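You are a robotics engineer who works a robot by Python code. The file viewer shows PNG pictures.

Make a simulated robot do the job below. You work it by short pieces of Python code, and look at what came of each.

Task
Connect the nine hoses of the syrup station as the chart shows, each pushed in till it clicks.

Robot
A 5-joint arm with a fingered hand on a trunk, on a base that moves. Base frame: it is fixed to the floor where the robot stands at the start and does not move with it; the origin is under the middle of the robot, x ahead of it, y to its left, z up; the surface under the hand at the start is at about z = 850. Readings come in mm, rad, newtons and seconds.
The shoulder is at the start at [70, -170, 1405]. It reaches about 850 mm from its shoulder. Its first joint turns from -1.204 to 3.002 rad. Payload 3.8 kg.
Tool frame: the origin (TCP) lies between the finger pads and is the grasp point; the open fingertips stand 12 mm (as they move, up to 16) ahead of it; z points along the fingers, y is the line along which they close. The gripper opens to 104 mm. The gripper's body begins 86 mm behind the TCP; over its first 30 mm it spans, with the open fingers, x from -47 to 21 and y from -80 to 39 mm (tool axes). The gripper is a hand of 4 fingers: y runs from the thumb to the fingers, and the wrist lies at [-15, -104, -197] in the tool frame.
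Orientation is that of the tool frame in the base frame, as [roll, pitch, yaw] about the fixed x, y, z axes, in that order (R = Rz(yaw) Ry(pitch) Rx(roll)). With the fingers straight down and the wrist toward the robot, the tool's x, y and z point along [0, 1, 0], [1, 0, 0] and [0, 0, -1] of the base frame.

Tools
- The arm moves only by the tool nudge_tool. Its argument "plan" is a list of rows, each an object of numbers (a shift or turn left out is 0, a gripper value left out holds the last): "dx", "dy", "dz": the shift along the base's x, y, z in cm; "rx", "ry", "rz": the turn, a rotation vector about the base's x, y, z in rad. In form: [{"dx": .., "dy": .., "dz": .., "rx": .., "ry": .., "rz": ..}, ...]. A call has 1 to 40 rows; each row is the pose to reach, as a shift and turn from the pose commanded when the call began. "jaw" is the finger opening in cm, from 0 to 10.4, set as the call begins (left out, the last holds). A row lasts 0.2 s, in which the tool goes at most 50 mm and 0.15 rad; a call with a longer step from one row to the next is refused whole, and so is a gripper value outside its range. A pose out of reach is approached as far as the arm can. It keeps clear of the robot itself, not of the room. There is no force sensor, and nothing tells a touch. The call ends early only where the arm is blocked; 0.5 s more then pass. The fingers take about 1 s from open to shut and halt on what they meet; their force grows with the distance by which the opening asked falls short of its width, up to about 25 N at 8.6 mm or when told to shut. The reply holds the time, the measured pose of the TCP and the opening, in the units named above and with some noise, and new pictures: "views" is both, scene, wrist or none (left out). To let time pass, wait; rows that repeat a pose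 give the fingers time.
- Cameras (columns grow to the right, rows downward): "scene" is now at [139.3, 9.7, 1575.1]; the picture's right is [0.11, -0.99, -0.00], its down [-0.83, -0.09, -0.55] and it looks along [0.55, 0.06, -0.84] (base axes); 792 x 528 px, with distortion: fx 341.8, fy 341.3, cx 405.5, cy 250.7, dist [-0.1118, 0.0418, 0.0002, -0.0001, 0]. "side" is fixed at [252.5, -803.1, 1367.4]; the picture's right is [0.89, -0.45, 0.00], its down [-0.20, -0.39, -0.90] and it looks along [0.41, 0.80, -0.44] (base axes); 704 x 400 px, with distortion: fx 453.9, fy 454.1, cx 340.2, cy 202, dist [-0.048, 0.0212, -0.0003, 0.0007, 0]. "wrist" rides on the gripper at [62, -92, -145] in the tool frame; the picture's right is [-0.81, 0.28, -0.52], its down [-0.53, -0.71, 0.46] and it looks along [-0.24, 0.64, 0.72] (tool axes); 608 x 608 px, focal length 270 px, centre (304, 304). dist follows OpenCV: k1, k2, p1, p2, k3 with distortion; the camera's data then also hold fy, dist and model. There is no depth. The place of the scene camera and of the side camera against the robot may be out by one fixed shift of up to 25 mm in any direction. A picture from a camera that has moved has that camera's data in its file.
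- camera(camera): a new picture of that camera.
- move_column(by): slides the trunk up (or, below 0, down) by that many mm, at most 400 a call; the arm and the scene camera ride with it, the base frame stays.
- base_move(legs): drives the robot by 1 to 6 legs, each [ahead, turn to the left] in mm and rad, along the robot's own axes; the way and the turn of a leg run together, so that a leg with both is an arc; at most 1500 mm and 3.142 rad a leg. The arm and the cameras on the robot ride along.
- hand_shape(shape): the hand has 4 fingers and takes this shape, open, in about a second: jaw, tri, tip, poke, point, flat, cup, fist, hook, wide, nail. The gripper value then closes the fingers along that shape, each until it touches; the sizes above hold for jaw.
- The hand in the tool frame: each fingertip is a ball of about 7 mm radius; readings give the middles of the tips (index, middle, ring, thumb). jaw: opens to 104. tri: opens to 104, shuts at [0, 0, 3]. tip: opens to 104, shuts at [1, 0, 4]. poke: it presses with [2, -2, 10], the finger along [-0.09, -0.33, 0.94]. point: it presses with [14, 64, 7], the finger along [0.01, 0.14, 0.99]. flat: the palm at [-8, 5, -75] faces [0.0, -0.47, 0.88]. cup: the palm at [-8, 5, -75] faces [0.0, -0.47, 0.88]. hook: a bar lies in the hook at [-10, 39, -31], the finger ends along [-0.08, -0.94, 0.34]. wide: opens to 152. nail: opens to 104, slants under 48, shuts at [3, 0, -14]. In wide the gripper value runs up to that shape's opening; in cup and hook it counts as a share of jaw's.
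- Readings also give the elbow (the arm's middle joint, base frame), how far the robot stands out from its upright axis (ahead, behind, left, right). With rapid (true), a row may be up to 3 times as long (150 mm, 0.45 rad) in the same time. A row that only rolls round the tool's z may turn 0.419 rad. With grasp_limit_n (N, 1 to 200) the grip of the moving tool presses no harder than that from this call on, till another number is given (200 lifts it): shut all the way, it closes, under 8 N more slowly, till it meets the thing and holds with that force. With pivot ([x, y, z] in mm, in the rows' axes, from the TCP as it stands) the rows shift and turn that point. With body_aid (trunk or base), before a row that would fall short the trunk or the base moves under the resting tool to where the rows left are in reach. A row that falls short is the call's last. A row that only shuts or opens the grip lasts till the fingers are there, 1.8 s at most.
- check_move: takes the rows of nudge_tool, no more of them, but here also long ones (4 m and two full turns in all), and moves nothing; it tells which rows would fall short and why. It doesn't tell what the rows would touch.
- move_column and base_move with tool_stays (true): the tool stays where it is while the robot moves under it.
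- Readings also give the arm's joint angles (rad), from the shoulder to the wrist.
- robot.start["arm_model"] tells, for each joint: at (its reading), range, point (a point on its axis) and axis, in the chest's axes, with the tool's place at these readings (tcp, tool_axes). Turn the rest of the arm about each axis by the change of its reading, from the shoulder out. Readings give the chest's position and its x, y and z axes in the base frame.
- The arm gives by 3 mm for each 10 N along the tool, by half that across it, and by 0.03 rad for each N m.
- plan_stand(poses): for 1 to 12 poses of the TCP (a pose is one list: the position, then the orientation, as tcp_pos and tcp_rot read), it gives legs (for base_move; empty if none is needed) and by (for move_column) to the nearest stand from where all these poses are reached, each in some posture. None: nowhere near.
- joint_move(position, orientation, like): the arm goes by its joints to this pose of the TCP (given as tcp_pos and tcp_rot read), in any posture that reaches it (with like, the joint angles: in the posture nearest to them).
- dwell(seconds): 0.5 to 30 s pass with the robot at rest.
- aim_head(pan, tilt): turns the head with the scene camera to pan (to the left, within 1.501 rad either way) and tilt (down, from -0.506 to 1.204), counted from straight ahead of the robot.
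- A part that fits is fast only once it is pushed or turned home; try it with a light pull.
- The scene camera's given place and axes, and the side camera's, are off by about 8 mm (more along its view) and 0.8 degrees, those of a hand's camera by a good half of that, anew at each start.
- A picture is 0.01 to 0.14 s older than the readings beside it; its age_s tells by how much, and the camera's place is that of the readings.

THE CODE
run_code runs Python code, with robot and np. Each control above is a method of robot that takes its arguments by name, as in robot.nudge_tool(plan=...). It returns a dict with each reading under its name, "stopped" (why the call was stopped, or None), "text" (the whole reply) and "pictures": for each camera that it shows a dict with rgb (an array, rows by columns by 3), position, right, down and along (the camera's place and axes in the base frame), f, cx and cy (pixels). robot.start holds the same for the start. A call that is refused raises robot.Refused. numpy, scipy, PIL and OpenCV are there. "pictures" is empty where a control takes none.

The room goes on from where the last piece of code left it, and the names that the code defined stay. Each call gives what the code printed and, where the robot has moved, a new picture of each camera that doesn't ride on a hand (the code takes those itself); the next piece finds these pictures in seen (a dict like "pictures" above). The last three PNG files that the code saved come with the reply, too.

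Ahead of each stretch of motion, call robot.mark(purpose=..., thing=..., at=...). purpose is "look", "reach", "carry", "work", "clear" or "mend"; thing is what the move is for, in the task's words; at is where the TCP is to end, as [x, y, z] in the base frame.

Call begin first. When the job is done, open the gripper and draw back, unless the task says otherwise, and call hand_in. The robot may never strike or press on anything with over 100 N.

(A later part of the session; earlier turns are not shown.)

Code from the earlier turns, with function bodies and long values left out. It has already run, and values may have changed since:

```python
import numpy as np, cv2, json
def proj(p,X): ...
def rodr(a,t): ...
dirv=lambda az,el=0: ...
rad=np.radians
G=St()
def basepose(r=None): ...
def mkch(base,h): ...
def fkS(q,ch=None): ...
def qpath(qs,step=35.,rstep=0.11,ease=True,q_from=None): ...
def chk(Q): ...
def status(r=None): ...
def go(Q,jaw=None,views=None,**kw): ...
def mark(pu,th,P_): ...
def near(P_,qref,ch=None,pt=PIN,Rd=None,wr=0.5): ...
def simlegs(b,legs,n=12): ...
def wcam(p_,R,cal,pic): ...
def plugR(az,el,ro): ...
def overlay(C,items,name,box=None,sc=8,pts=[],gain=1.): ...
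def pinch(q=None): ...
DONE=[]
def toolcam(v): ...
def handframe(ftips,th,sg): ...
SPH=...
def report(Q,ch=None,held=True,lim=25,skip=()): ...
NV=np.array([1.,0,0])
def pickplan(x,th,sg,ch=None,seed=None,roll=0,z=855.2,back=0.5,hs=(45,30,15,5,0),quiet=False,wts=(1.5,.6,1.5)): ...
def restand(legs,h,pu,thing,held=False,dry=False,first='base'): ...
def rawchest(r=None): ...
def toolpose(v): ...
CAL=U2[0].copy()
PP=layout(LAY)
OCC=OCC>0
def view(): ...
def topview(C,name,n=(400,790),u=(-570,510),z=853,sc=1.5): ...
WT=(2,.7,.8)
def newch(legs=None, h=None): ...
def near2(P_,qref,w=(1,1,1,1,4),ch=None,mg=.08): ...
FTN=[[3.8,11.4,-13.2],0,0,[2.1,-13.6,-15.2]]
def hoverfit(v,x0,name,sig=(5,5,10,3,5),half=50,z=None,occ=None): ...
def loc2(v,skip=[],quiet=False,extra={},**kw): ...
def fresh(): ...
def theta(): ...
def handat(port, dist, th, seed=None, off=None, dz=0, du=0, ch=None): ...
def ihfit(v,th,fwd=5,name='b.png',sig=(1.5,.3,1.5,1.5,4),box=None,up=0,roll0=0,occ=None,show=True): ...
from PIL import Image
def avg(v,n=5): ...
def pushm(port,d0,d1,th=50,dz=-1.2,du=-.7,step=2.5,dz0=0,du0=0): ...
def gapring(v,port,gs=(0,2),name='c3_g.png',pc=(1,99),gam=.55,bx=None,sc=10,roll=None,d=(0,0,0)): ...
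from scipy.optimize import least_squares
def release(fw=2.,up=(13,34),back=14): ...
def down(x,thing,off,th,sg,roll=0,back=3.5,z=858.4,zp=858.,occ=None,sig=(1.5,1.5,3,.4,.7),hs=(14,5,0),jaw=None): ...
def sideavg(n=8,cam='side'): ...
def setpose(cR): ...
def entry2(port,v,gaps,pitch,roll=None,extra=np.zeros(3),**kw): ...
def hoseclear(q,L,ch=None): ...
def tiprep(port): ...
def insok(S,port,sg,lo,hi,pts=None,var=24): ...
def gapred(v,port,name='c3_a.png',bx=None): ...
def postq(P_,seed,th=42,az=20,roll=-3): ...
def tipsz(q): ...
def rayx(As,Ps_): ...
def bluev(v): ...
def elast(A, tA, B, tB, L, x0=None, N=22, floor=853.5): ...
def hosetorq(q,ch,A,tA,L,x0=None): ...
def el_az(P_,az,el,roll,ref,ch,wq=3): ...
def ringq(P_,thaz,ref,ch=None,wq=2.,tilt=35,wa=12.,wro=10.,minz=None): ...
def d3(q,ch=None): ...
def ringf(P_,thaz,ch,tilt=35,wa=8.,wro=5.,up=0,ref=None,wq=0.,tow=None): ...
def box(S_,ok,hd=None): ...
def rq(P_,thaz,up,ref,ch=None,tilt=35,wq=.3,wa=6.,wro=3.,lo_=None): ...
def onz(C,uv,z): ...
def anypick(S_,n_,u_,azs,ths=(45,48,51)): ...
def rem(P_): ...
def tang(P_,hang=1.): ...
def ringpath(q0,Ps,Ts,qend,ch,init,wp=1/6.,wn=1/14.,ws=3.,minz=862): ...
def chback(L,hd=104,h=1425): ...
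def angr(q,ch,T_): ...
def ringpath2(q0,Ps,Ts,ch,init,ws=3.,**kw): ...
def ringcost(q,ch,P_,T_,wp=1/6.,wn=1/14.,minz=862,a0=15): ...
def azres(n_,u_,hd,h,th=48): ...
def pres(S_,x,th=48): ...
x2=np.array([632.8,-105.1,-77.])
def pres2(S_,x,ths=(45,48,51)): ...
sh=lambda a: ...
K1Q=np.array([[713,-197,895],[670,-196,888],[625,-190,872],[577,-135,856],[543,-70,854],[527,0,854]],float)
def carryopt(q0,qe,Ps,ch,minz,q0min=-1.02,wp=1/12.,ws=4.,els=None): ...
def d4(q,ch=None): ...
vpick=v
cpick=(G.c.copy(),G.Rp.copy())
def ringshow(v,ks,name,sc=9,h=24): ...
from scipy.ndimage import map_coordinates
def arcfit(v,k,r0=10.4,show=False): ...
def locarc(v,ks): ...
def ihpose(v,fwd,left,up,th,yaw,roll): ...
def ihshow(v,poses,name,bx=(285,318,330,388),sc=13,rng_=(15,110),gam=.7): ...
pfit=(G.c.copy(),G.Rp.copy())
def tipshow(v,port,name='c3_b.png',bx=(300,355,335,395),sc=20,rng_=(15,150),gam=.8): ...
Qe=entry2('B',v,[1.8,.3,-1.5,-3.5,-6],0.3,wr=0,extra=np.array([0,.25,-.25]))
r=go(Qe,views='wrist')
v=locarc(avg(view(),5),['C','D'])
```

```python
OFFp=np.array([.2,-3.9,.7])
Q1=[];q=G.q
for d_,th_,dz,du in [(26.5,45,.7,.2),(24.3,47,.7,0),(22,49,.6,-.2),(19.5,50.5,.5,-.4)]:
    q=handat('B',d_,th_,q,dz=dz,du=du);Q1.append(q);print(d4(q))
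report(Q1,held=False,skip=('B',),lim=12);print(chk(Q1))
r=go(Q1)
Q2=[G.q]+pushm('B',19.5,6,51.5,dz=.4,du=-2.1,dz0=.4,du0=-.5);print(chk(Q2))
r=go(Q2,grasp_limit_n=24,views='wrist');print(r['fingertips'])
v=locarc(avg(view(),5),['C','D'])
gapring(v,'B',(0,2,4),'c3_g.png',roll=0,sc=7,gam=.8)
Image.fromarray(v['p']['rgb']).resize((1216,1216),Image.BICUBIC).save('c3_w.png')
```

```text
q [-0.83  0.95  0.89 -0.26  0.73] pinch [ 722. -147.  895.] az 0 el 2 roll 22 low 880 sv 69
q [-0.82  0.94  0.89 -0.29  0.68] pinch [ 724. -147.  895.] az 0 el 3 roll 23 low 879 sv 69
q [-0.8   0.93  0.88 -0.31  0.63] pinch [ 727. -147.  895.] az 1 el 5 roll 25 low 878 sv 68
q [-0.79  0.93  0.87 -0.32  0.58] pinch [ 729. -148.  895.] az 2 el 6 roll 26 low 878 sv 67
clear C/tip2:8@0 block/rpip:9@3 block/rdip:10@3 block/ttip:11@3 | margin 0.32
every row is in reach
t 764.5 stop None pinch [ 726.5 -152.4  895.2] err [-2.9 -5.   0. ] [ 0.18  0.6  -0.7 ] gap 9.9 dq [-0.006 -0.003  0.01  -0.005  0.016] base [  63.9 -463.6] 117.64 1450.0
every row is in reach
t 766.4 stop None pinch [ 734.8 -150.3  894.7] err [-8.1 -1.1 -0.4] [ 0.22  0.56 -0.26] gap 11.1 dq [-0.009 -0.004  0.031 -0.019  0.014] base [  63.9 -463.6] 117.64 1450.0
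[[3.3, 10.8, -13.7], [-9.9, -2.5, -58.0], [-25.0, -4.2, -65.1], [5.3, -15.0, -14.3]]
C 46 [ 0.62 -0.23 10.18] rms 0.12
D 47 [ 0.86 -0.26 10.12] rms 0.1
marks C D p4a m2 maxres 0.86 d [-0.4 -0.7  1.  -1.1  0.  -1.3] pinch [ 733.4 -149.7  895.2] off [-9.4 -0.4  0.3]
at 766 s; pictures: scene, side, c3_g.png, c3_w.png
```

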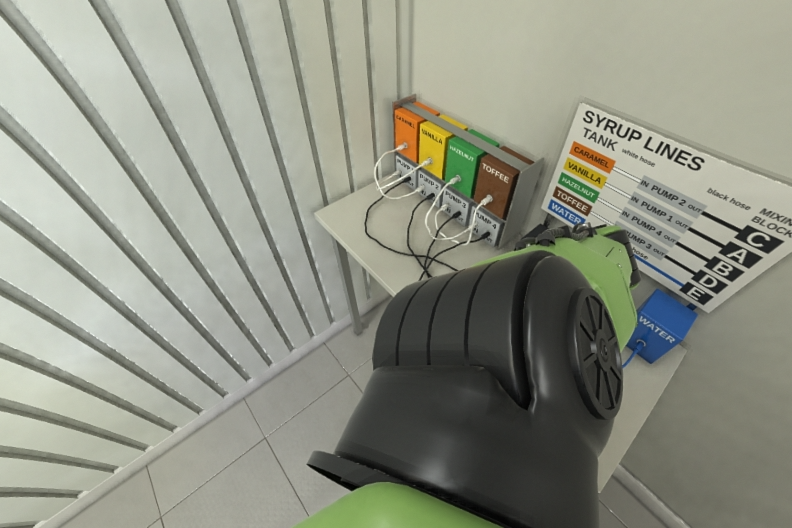

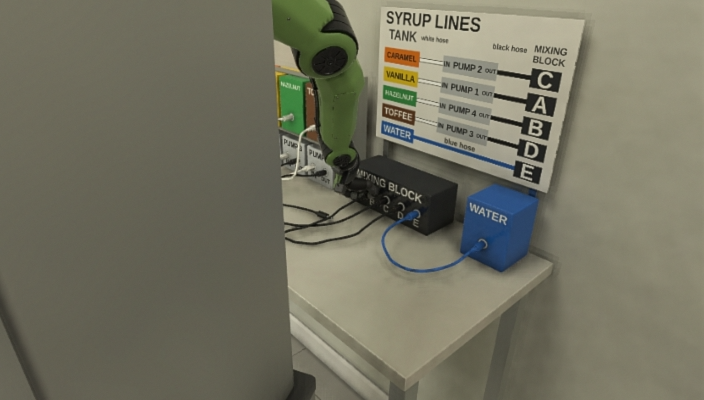

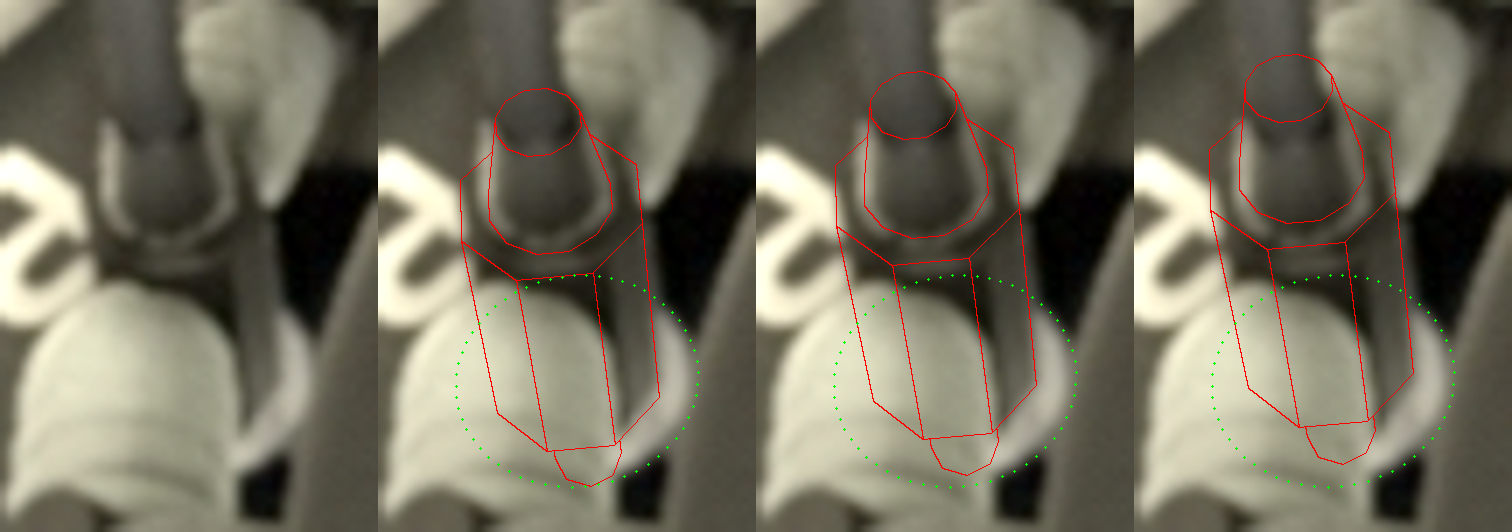

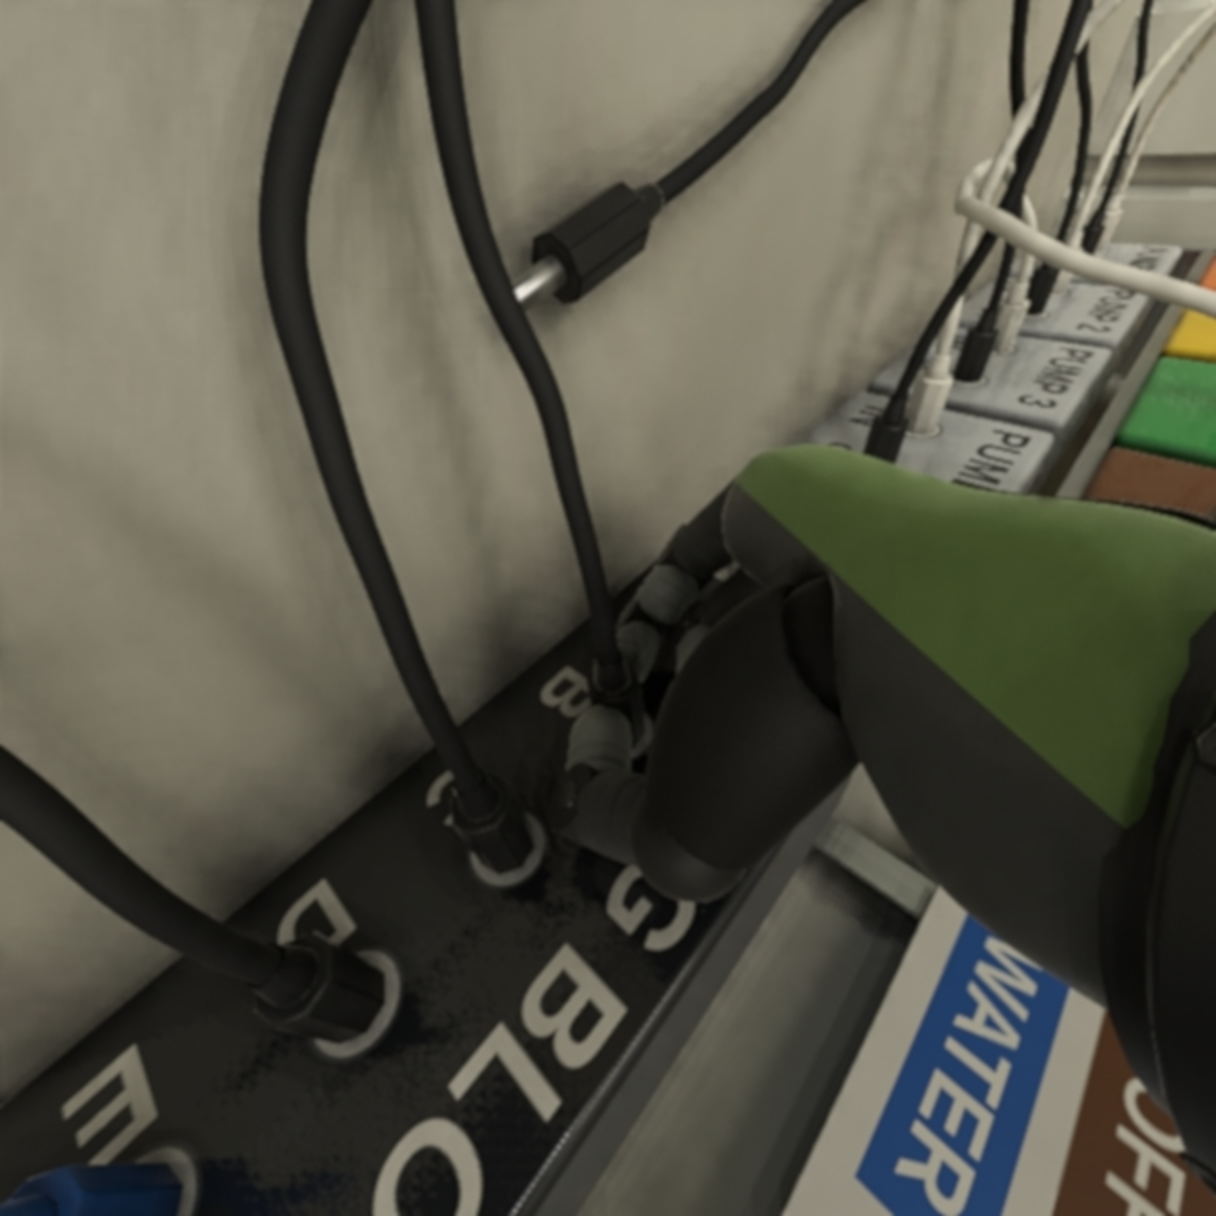

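```python
Q3=pushm('B',6,22.5,51.5,dz0=.4,dz=.3,du0=-2.1,du=.6,step=5.2)
r=go(Q3,grasp_limit_n=18,views='wrist');print(r['fingertips'])
v=locarc(avg(view(),5),['C','D'])
gapring(v,'B',(0,2,4),'c3_g.png',roll=0,sc=7,gam=.8)
x2,g2=hoverfit(v,x2,'c3_b.png',sig=(3,3,6,.4,.7),half=45,z=857.8)
```

```text
t 767.6 stop None pinch [ 730.1 -152.8  894.9] err [ 3.7 -6.4  0. ] [ 0.13  0.23 -0.86] gap 8.9 dq [-0.002 -0.004 -0.01   0.004  0.012] base [  63.9 -463.6] 117.64 1450.0
[[5.7, 10.9, -13.5], [-9.9, -2.5, -58.0], [-25.0, -4.2, -65.1], [2.9, -13.8, -15.4]]
C 45 [ 0.01 -0.18 10.19] rms 0.1
D 47 [ 0.06 -0.16 10.16] rms 0.09
marks C D p4a lE maxres 0.52 d [ 1.1 -0.3  1.2  1.7 -0.5  0.5] pinch [ 731.3 -151.8  895.5] off [ 5.  -5.2  0.7]
table fit [ 632.2 -105.3  -78.8  858.2    0.5    0.3] 468.7
at 768 s; pictures: scene, side, c3_g.png, c3_b.png
```

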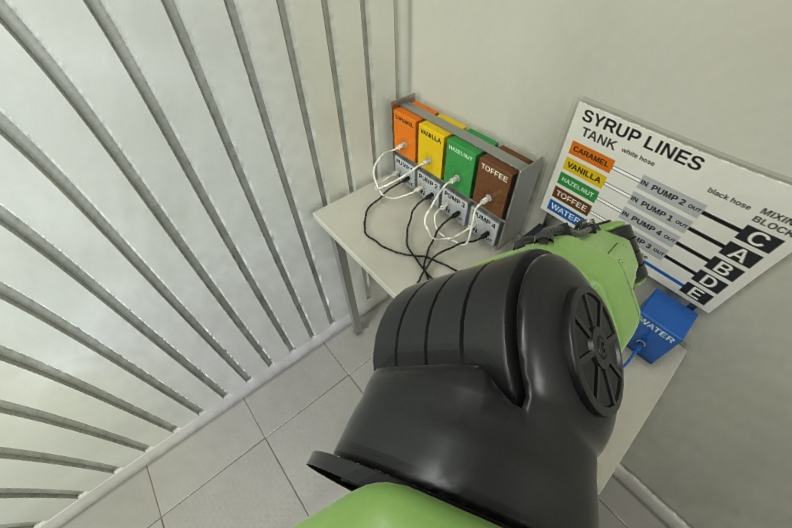

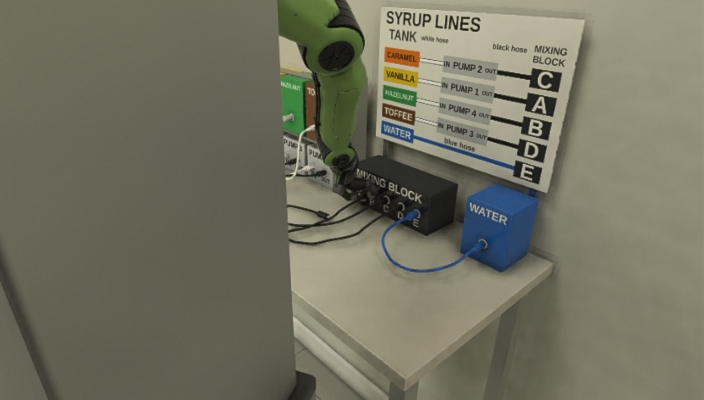

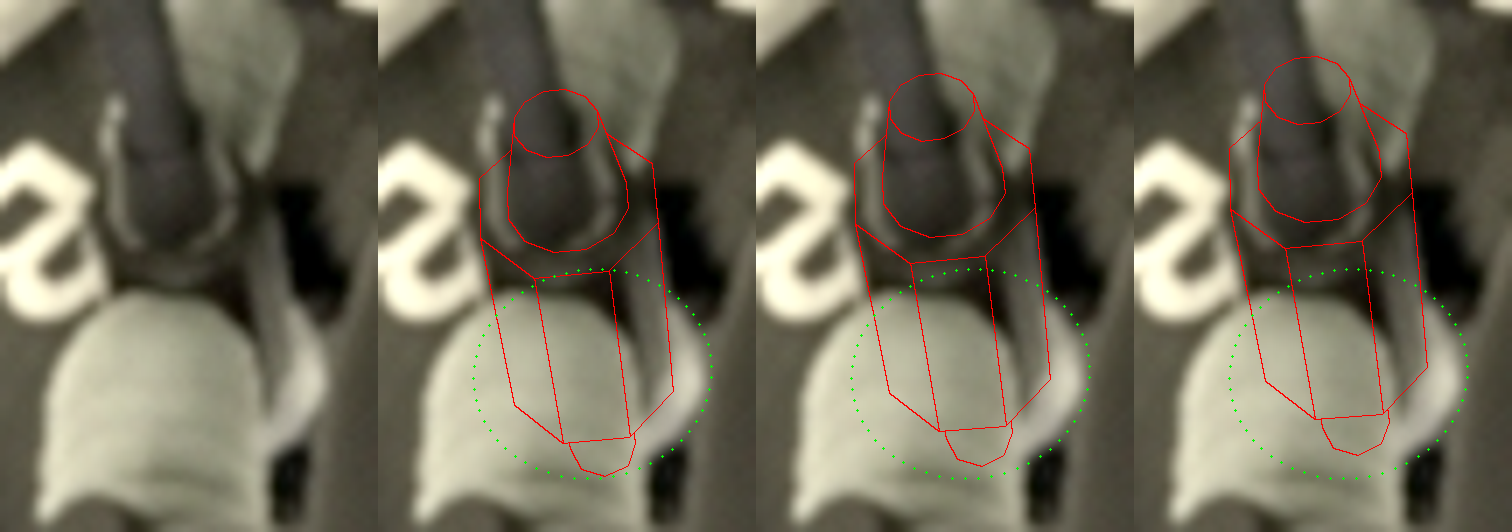

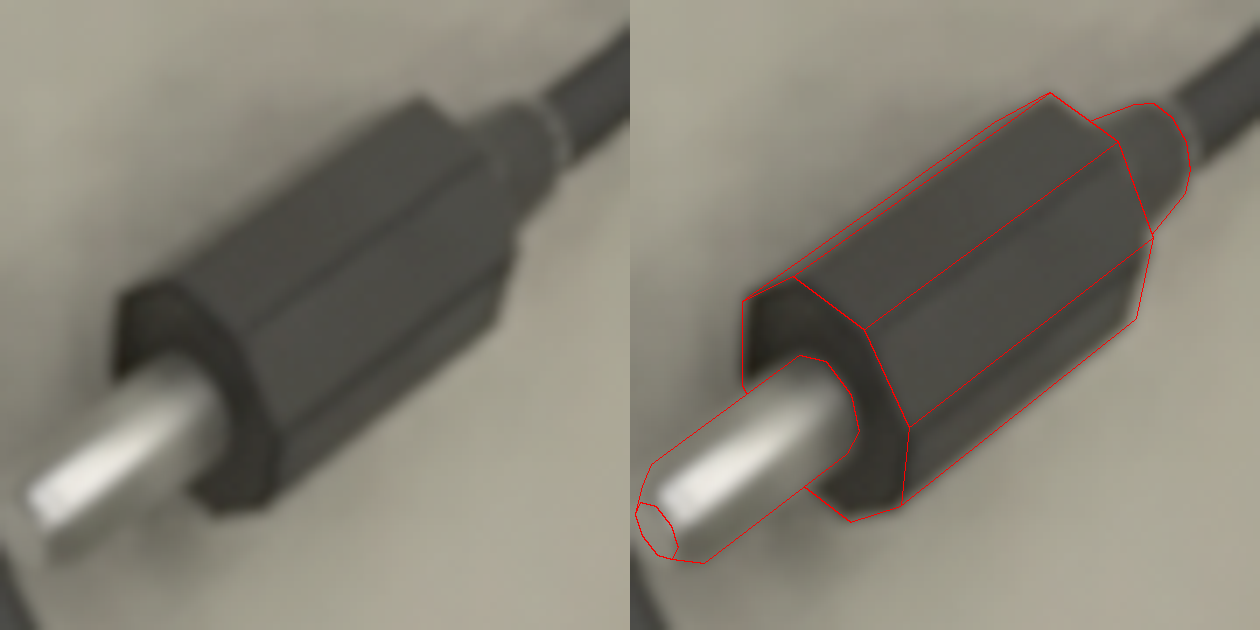

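```python
if isinstance(DONE,list): DONE.append('B')
else: DONE.add('B')
print(DONE)
vB=v;b1=basepose()[0];x2=x2[:3].copy();L5=[]
for L in range(0,161,20):
    for dt in range(-16,5,2):
        e=simlegs(b1,[(L,rad(dt))])[-1]
        for h in range(1405,1486,10): L5.append([*e,h,L,dt])
L5=np.array(L5);S5=L5[:,:4]
r2,q2=pres2(S5,x2,(47,));okA,RA=insok(S5,'A',-1,21,42)
for i in np.nonzero(okA&(np.abs(r2)<1.5))[0]:
    s=L5[i];print('L',s[4],'dt',s[5],s[:2].round(),round(np.degrees(s[2])),s[3],'A',RA[i].round(),'K2',r2[i].round(1),q2[i].round(2))
Cc=sideavg(3,'scene');Cs=sideavg(3)
Image.fromarray(np.vstack([topview(C_,None,n=(380,760),u=(-300,400),sc=2,z=857) for C_ in (Cc,Cs)])).save('c3_top.png')
```

```text
['2out', '1in', '1out', '2in', 'car', 'van', 'C', '3in', '3out', '4in', 'haz', '4out', 'tof', 'D', 'W', 'E', 'B']
L 80.0 dt -10.0 [  33. -390.] 108 1415.0 A [30. 31. 22. 21.] K2 -1.2 [-0.15  0.78  0.81 -1.4   1.2 ]
L 100.0 dt -12.0 [  27. -371.] 106 1415.0 A [31. 32. 22. 22.] K2 -0.7 [-0.18  0.78  0.86 -1.41  1.2 ]
L 100.0 dt -10.0 [  25. -371.] 108 1425.0 A [32. 33. 22. 22.] K2 -1.3 [-0.18  0.77  0.77 -1.35  1.22]
L 100.0 dt -8.0 [  24. -372.] 110 1435.0 A [32. 33. 22. 21.] K2 -1.5 [-0.16  0.76  0.66 -1.27  1.23]
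L 120.0 dt -14.0 [  22. -352.] 104 1415.0 A [32. 33. 22. 22.] K2 -0.1 [-0.21  0.77  0.91 -1.41  1.2 ]
L 120.0 dt -12.0 [  20. -352.] 106 1425.0 A [32. 34. 22. 22.] K2 -0.8 [-0.21  0.77  0.82 -1.35  1.22]
L 120.0 dt -10.0 [  18. -353.] 108 1435.0 A [33. 34. 22. 22.] K2 -1.1 [-0.19  0.76  0.72 -1.28  1.24]
L 120.0 dt -8.0 [  16. -354.] 110 1445.0 A [33. 34. 22. 21.] K2 -0.8 [-0.16  0.75  0.59 -1.2   1.24]
L 140.0 dt -16.0 [  17. -332.] 102 1415.0 A [33. 34. 23. 23.] K2 0.6 [-0.23  0.77  0.95 -1.41  1.2 ]
L 140.0 dt -14.0 [  15. -333.] 104 1425.0 A [33. 34. 23. 22.] K2 -0.1 [-0.23  0.77  0.87 -1.36  1.22]
L 140.0 dt -12.0 [  12. -334.] 106 1435.0 A [33. 35. 22. 22.] K2 -0.5 [-0.22  0.76  0.77 -1.29  1.24]
L 140.0 dt -10.0 [  10. -335.] 108 1445.0 A [33. 35. 22. 22.] K2 -0.5 [-0.19  0.75  0.65 -1.21  1.24]
L 160.0 dt -16.0 [  10. -313.] 102 1425.0 A [34. 35. 23. 23.] K2 0.6 [-0.26  0.76  0.91 -1.36  1.22]
L 160.0 dt -14.0 [   8. -314.] 104 1435.0 A [34. 35. 23. 22.] K2 0.1 [-0.25  0.76  0.82 -1.29  1.24]
L 160.0 dt -12.0 [   5. -315.] 106 1445.0 A [34. 36. 22. 22.] K2 0.0 [-0.23  0.74  0.71 -1.22  1.25]
at 768 s; pictures: c3_top.png
```

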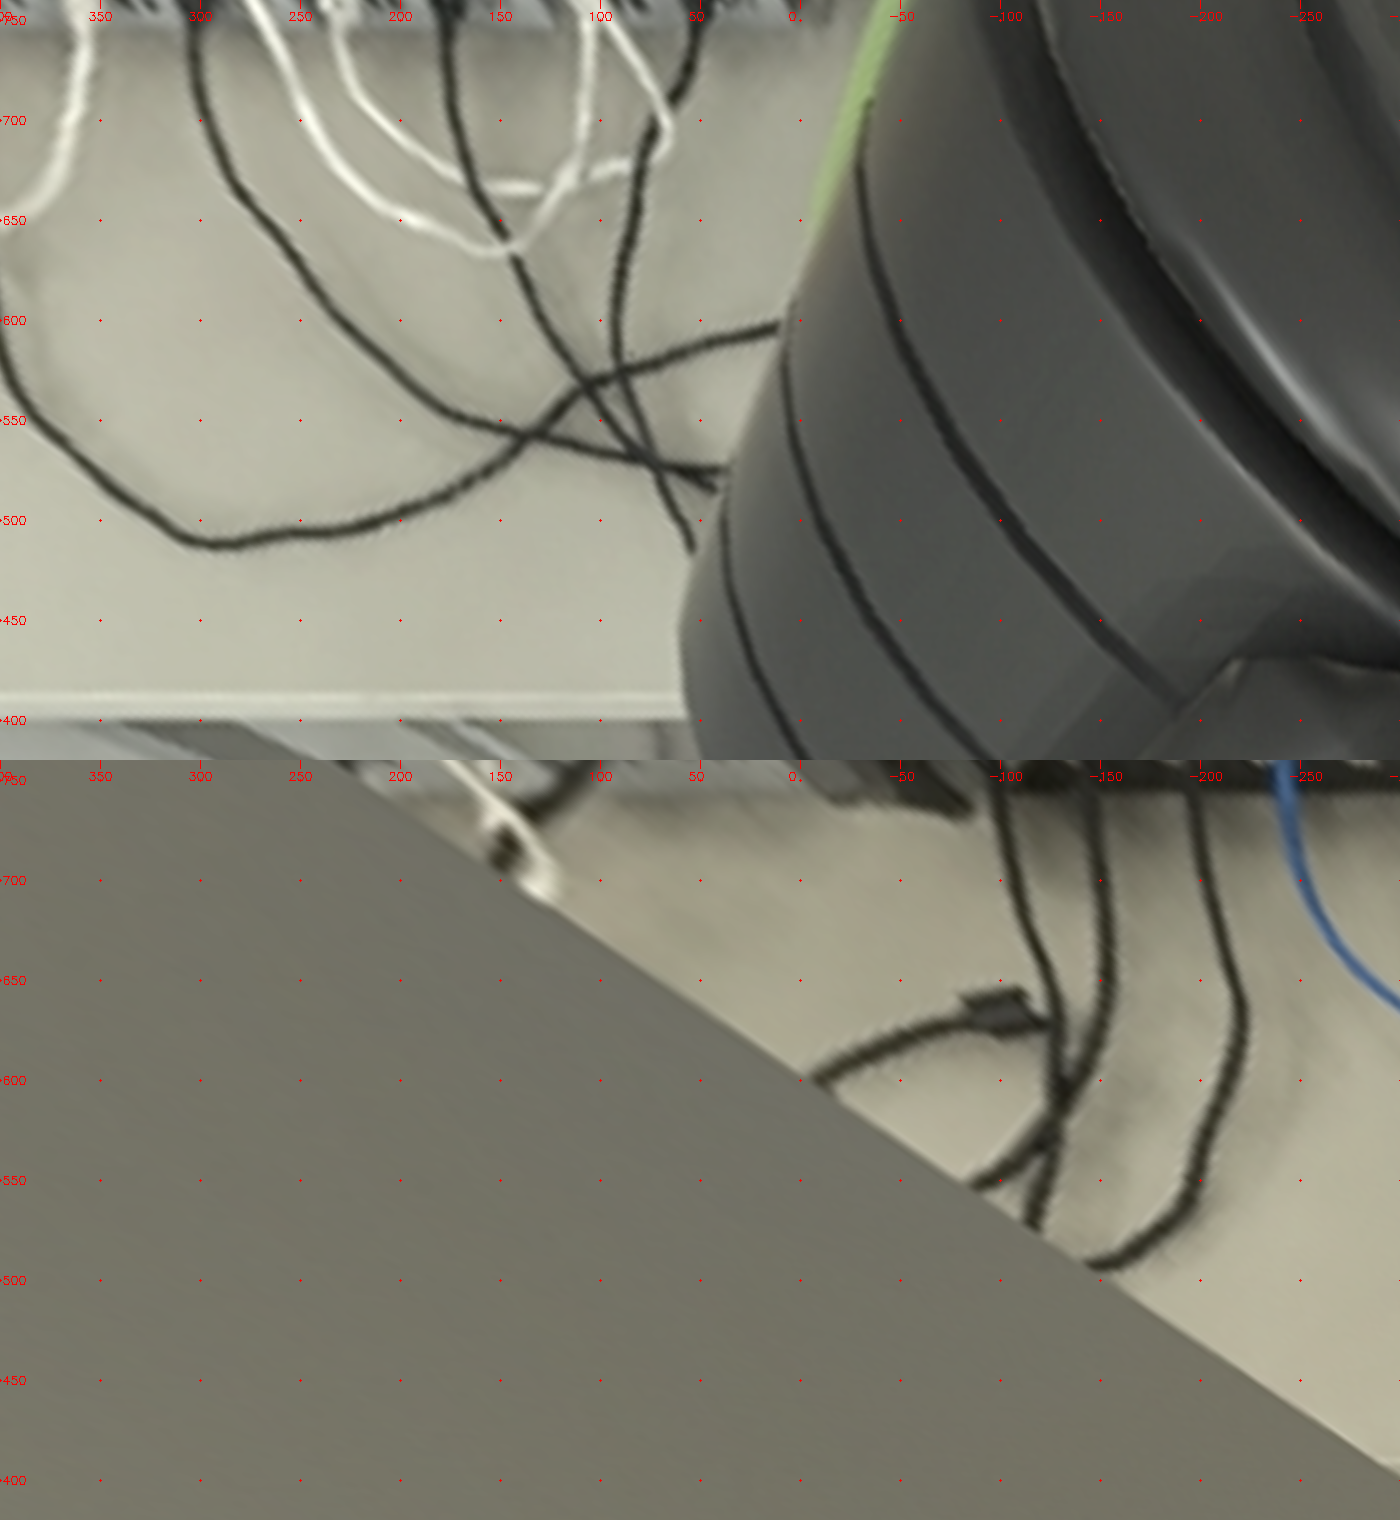

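```python
e=simlegs(b1,[(100,rad(-12))])[-1];chA=mkch(e,1415);print(e[:2],np.degrees(e[2]))
OFFa=np.array([-.5,-3,1.])
xh=x2.copy();xh[:2]-=16*dirv(rad(x2[2]))[:2]
qh=pickplan(xh-[OFFa[0],OFFa[1],0],46,-1,ch=chA,seed=np.array([-.18,.78,.9,-1.41,1.2]),roll=-3,z=884-OFFa[2],back=6,hs=(0,),wts=WT)[-1];print(d4(qh,chA));print(d4(qh))
qp=pickplan(x2-[OFFa[0],OFFa[1],0],46,-1,ch=chA,seed=qh,roll=-3,z=858-OFFa[2],back=6,hs=(0,),wts=WT)[-1]
K4B=np.array([[713,-151,895],[670,-151,890],[625,-152,878],[580,-143,866],[525,-122,860]],float)
K4A=np.array([[714,27,895],[670,35,905],[620,50,910],[575,55,905],[520,50,885],[485,42,870]],float)
TOF2=np.array([[713,53,1015],[690,48,1005],[670,35,975],[655,25,935],[650,30,900],[645,80,893]],float)
for q in (qh,qp):
    print([hoseclear(q,L_,chA) for L_ in (K4B,K4A,TOF2,K1Q)]);report([q],chA,held=False)
    p_,R=fkS(q,chA);print('cam',(p_+R@SPH[-1,:3]).round())
Qr=release(fw=4.5,up=(13,30),back=14)
qv=near2(np.array([660,-105,945.]),Qr[-1]*.55+qh*.45)
Qr2=Qr[:2]+list(qpath([Qr[2],Qr[-1],qv,qh],step=26,rstep=.11,q_from=Qr[1],ease=False))
print(chk(Qr2),len(Qr2));report(Qr2,held=False,skip=('B',));report(Qr2[3:],held=False)
for q in Qr2: print(d4(q),[hoseclear(q,L_)[0] for L_ in (K4B,K4A,TOF2)])
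restand([(100,rad(-12))],1415,'reach','x',dry=qh)
```

```text
[  27.07 -370.8 ] 105.63577034292003
pick q [-0.14  0.8   0.91 -1.5   1.15] err roll,pitch,yaw [0.3 2.8 0.1] 0.09
q [-0.14  0.8   0.91 -1.5   1.15] pinch [628. -81. 883.] az -80 el 5 roll -3 low 874 sv 81
q [-0.14  0.8   0.91 -1.5   1.15] pinch [592. -55. 918.] az -68 el 5 roll -3 low 909 sv 81
pick q [-0.15  0.77  0.84 -1.4   1.2 ] err roll,pitch,yaw [0.  0.2 0. ] 0.01
[(49, 'tip2'), (23, 'cam'), (32, 'imcp'), (35, 'tip2')]
clear table/tip2:25@0 | margin 0.5
cam [499.  39. 921.]
[(33, 'tip2'), (14, 'cam'), (48, 'palm'), (21, 'tip2')]
clear table/tip2:-1@0 table/itip:0@0 table/ttip:0@0 table/idip:5@0 table/imid:12@0 table/ipip:19@0 table/mdip:21@0 table/tmid:22@0 table/mpip:24@0 | margin 0.61
cam [503.  22. 902.]
every row is in reach 16
clear block/rpip:8@1 block/rdip:9@0 block/ttip:10@1 block/itip:11@0 block/tip2:11@1 C/tip2:11@1 block/idip:16@1 block/mdip:16@1 block/mpip:17@1 C/ttip:25@1 | margin 0.17
clear B/itip:21@0 B/ttip:24@0 | margin 0.17
q [-0.77  0.92  0.86 -0.33  0.55] pinch [ 731. -147.  895.] az 2 el 7 roll 27 low 877 sv 66 [9, 114, 110]
q [-0.77  0.92  0.86 -0.33  0.55] pinch [ 731. -147.  895.] az 2 el 7 roll 27 low 877 sv 66 [9, 114, 110]
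q [-0.89  0.99  1.   -0.4   0.66] pinch [ 724. -139.  914.] az 3 el 7 roll 27 low 896 sv 73 [17, 109, 104]
q [-0.98  1.04  1.13 -0.49  0.77] pinch [ 711. -139.  926.] az 2 el 8 roll 27 low 908 sv 74 [23, 112, 103]
q [-0.96  1.04  1.18 -0.63  0.82] pinch [ 703. -136.  929.] az -2 el 10 roll 24 low 912 sv 73 [29, 107, 99]
q [-0.91  1.02  1.21 -0.77  0.85] pinch [ 697. -131.  933.] az -8 el 13 roll 21 low 917 sv 73 [35, 102, 94]
q [-0.86  1.01  1.23 -0.91  0.87] pinch [ 689. -124.  937.] az -14 el 16 roll 18 low 923 sv 75 [42, 96, 86]
q [-0.79  0.99  1.24 -1.03  0.89] pinch [ 680. -118.  941.] az -20 el 18 roll 15 low 928 sv 79 [48, 91, 77]
q [-0.73  0.97  1.25 -1.14  0.91] pinch [ 668. -110.  944.] az -26 el 18 roll 11 low 933 sv 83 [55, 86, 68]
q [-0.65  0.95  1.24 -1.23  0.95] pinch [ 655. -100.  944.] az -32 el 17 roll 8 low 934 sv 86 [60, 80, 59]
q [-0.58  0.93  1.21 -1.29  0.98] pinch [646. -92. 943.] az -38 el 16 roll 5 low 934 sv 88 [64, 75, 52]
q [-0.5   0.9   1.17 -1.35  1.02] pinch [639. -84. 940.] az -44 el 14 roll 2 low 932 sv 89 [68, 71, 47]
q [-0.41  0.88  1.11 -1.39  1.05] pinch [631. -78. 937.] az -50 el 12 roll 0 low 928 sv 89 [70, 67, 42]
q [-0.33  0.85  1.05 -1.44  1.08] pinch [621. -71. 931.] az -56 el 10 roll -1 low 924 sv 87 [72, 63, 39]
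q [-0.24  0.83  0.98 -1.47  1.11] pinch [608. -64. 925.] az -62 el 7 roll -2 low 917 sv 85 [73, 59, 36]
q [-0.14  0.8   0.91 -1.5   1.15] pinch [592. -55. 918.] az -68 el 5 roll -3 low 909 sv 81 [73, 54, 38]
restand clear {'table': (25, 'tip2')} end [  27.07 -370.8 ] 105.6
at 768 s; pictures: scene, side
```

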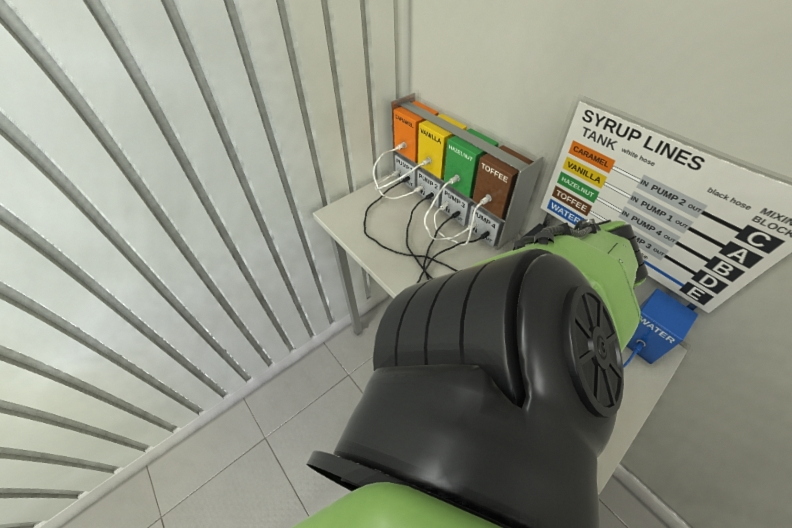

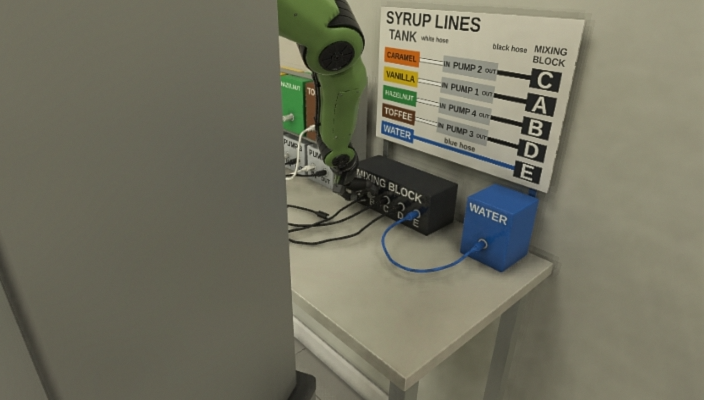

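```python
mark('clear','PUMP 4 OUT hose at B',fkS(Qr2[-1])[0])
r=go(Qr2,jaw=2.3,grasp_limit_n=200)
mark('reach','PUMP 1 OUT hose plug',np.array([x2[0],x2[1],858]))
G.r=robot.base_move(legs=[[100.,float(rad(-12))]]);G.stand+=1;print(G.r['stopped']);newch(legs=True)
c1_=rawchest()[0]
G.r=robot.move_column(by=-35.);c2_,Rc_=rawchest();print(c1_,c2_,np.degrees(np.arctan2(Rc_[1,0],Rc_[0,0])))
G.ch=mkch([(c1_[0]+c2_[0])/2,(c1_[1]+c2_[1])/2,basepose()[0][2]],1415);status()
v=avg(fresh(),2);Image.fromarray(v['C']['rgb']).resize((1216,1216),Image.BICUBIC).save('c3_w.png')
x,g=hoverfit(v,x2,'c3_a.png',sig=(3,3,5,.4,.7),z=858)
```

```text
t 771.4 stop None pinch [593.1 -57.2 917. ] err [ 1.3 -2.5 -0.9] [ 0.12 -0.02 -0.31] gap 22.7 dq [-0.    -0.003 -0.006  0.004  0.007] base [  63.9 -463.6] 117.64 1450.0
None
stand [  29.5 -374.9] 105.66 1450.0 raw [  29.5 -374.9 1452.7]
[  29.51 -374.94 1452.7 ] [  27.86 -373.28 1418.8 ] 105.63793516206403
t 774.3 stop None pinch [630.6 -85.  882.6] err [ 0.6 -1.2 -0.3] [ 0.22  0.01 -0.24] gap 22.7 dq [-0.    -0.001 -0.006  0.006  0.005] base [  28.7 -374.1] 105.66 1415.0
marks p4m p4o maxres 0.06 d [-0.2  0.2  0.3  0.3 -0.2  0.2] pinch [630.6 -84.5 883.4] off [ 0.7 -0.8  0.4]
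table fit [ 632.8 -105.2  -78.2  857.9    0.7    0.2] 285.1
at 774 s; pictures: scene, side, c3_w.png, c3_a.png
```

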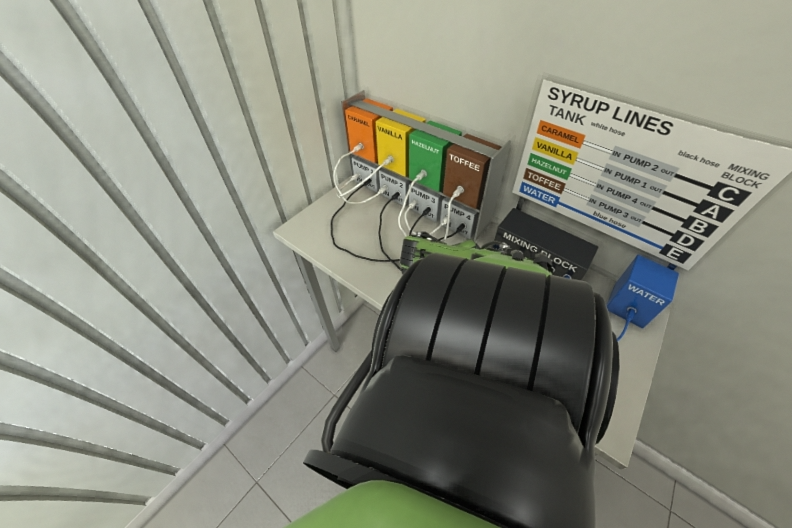

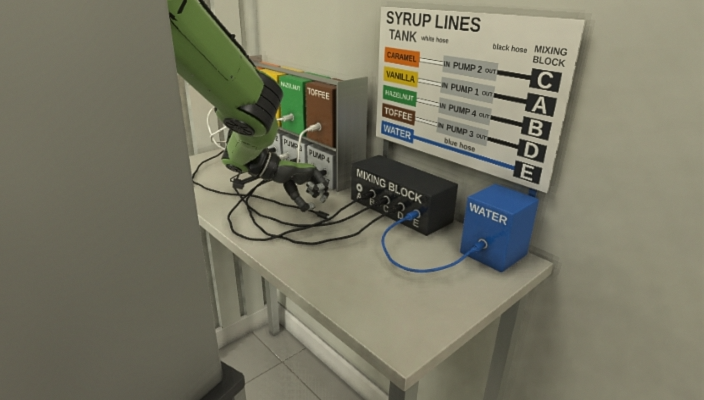

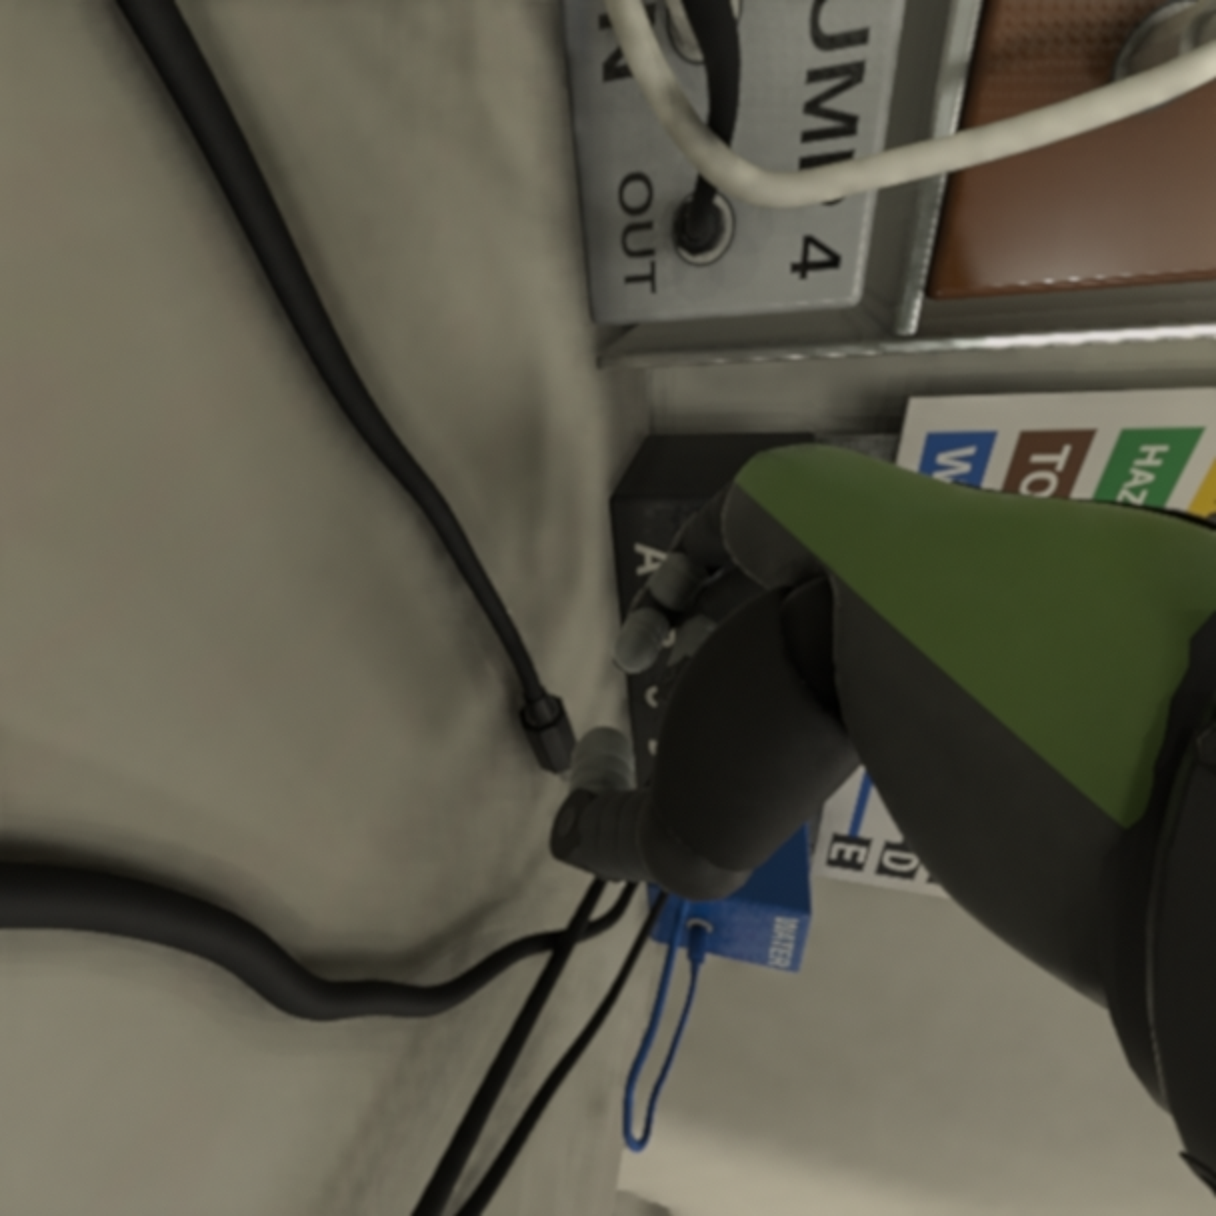

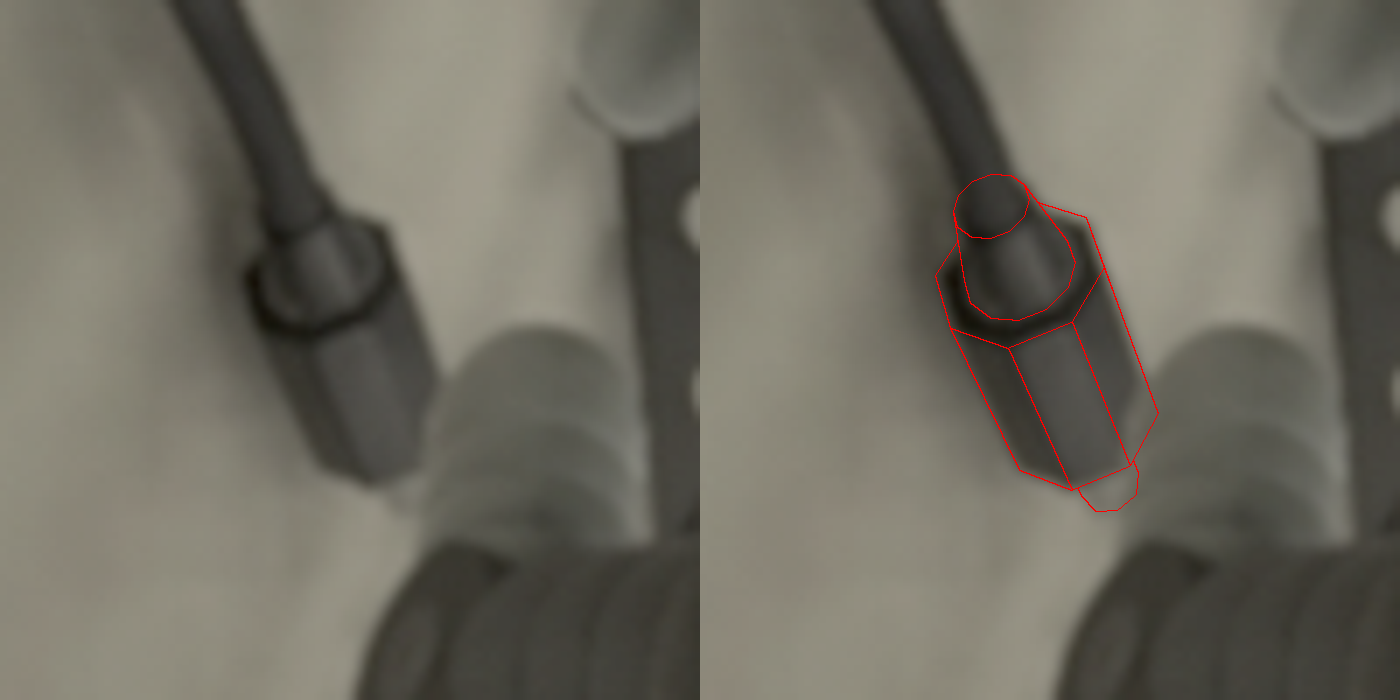

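```python
xa=x.copy();offa=v['off'].copy()
x,g,v=down(xa,'PUMP 1 OUT hose plug',offa,47,-1,roll=-3,back=6,z=857.9,zp=857.8,occ=OCC,hs=(13,5,0))
print(d4(G.q),tipsz(G.q))
```

```text
pick q [-0.16  0.77  0.86 -1.4   1.2 ] err roll,pitch,yaw [-0.1 -0.7 -0.1] 0.02
t 775.8 stop None pinch [630.6 -99.6 858.2] err [-0.2 -1.   0.8] [ 0.03  0.   -0.01] gap 22.8 dq [-0.002 -0.003 -0.005  0.006  0.003] base [  28.7 -374.1] 105.66 1415.0
marks p4b p4o maxres 0.1 d [-0.2 -0.7 -0.3 -0.4  0.1 -0.2] pinch [631.1 -99.7 858.1] off [ 0.3 -1.2  0.6]
table fit [ 633.7 -105.5  -78.2  857.9    1.1    0.4] 263.0
tips z [859.9, 858.4] tips-plug (fwd,left,up) [-5.4  0.7  1.2] PIN-plug [-6.2 -1.3  0.1]
q [-0.16  0.77  0.86 -1.4   1.2 ] pinch [631. -99. 857.] az -79 el 2 roll -2 low 849 sv 75 {'itip': 3.2, 'idip': 7.8, 'ttip': 3.0, 'tip2': 2.3, 'cam': 39.4}
at 776 s; pictures: scene, side, c3_a.png
```

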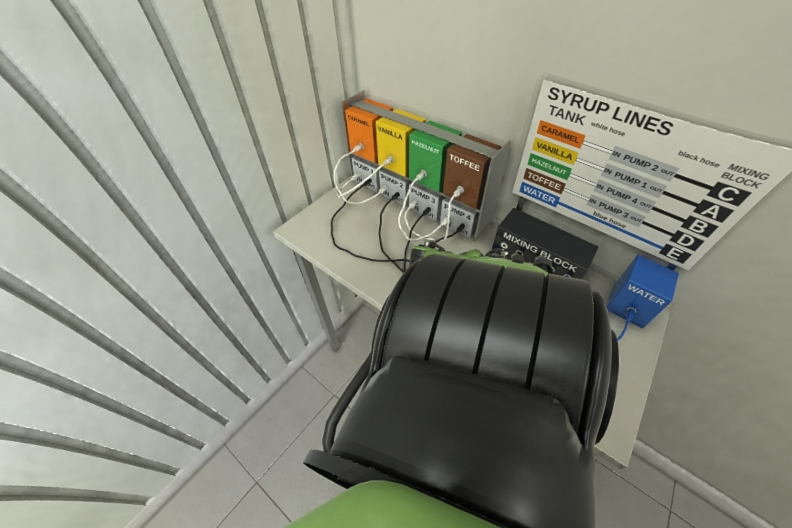

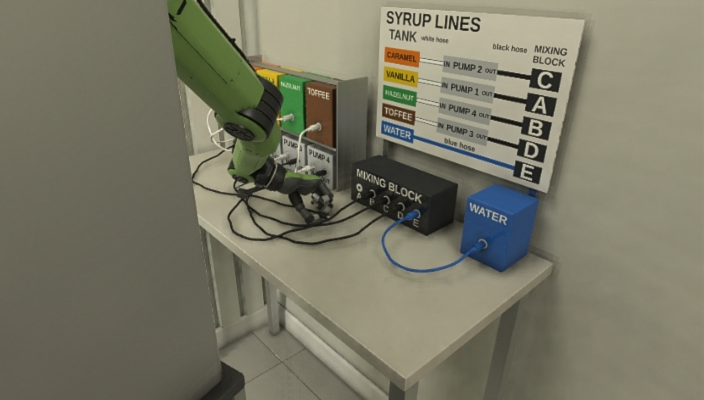

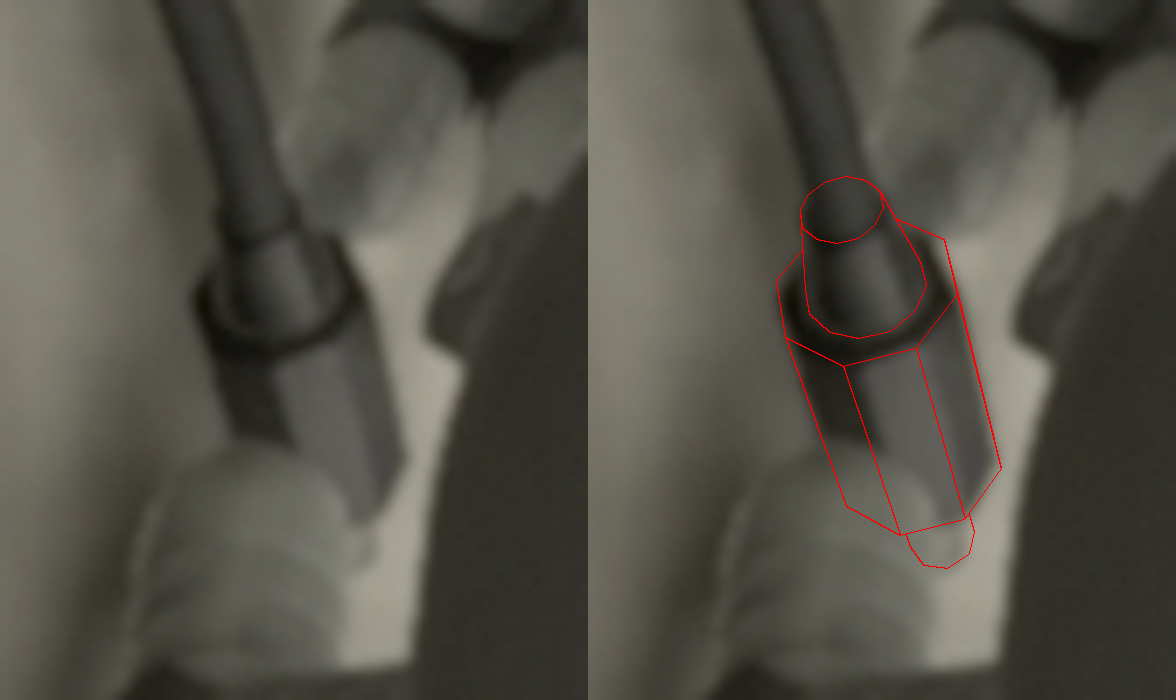

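```python
q1=near(pinch(G.q)+plugR(rad(x[2]),0,0)@[0,.9,-.15],G.q,wr=2)
r=go([q1,q1,q1],jaw=0.,grasp_limit_n=6,views='wrist');print(r['fingertips'])
v=avg(loc2(view()),3)
xi=ihfit(v,46,fwd=6,roll0=.4,name='c3_a.png');print(theta())
OFFp=np.array([.5,-1.2,.3])
qA=handat('A',52,44,seed=np.array([-.8,.95,1.1,-.5,.7]),dz=1.);print(d4(qA))
q=qA
for d_,th_ in [(35,43),(27.5,43),(19.5,50),(12,51.5)]:
    q=handat('A',d_,th_,seed=q);print(d_,d4(q));report([q],held=False,lim=14)
```

```text
t 776.8 stop None pinch [632.6 -99.7 857.2] err [ 0.8 -1.3 -0.2] [ 0.11 -0.01 -0.02] gap 12.6 dq [-0.002 -0.002 -0.005  0.007  0.003] base [  28.7 -374.1] 105.66 1415.0
[[3.4, 11.3, -15.2], [-7.9, -4.2, -49.7], [-25.1, -8.0, -58.3], [2.1, -14.9, -16.3]]
marks p4b p4o maxres 0.08 d [-0.1 -0.7  0.2 -0.1 -0.1 -0.3] pinch [632.4 -99.5 857.6] off [ 0.6 -1.1  0.3]
ih fit [-0.8  0.3 -0.1 -0.2  1.5  0.4] 243
plug centre vs tips (fwd,left,up) [ 5.7  0.3 -0.7] yaw -0.5 theta 44.5 tip dist 26.3
44.459793795892615
q [-0.95  1.13  1.2  -0.38  0.78] pinch [ 696. -104.  896.] az 0 el 0 roll 22 low 881 sv 72
35 q [-0.91  1.11  1.1  -0.29  0.77] pinch [ 713. -104.  895.] az 0 el -1 roll 20 low 881 sv 73
clear B/tip2:8@0 | margin 0.24
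27.5 q [-0.89  1.1   1.05 -0.25  0.75] pinch [ 721. -104.  895.] az 0 el -1 roll 19 low 881 sv 73
clear B/tip2:5@0 block/rpip:13@0 block/rdip:13@0 | margin 0.27
19.5 q [-0.83  1.07  1.04 -0.34  0.57] pinch [ 729. -104.  895.] az 3 el 4 roll 24 low 878 sv 71
clear B/tip2:7@0 block/rdip:10@0 block/rpip:11@0 block/ttip:12@0 block/itip:13@0 block/tip2:13@0 | margin 0.33
12 q [-0.79  1.06  1.01 -0.33  0.51] pinch [ 736. -104.  895.] az 3 el 5 roll 25 low 878 sv 70
clear block/rdip:4@0 block/ttip:4@0 block/tip2:5@0 block/itip:6@0 block/rpip:7@0 B/tip2:7@0 block/idip:10@0 block/mdip:10@0 block/mpip:11@0 | margin 0.36
at 777 s; pictures: scene, side, c3_a.png
```

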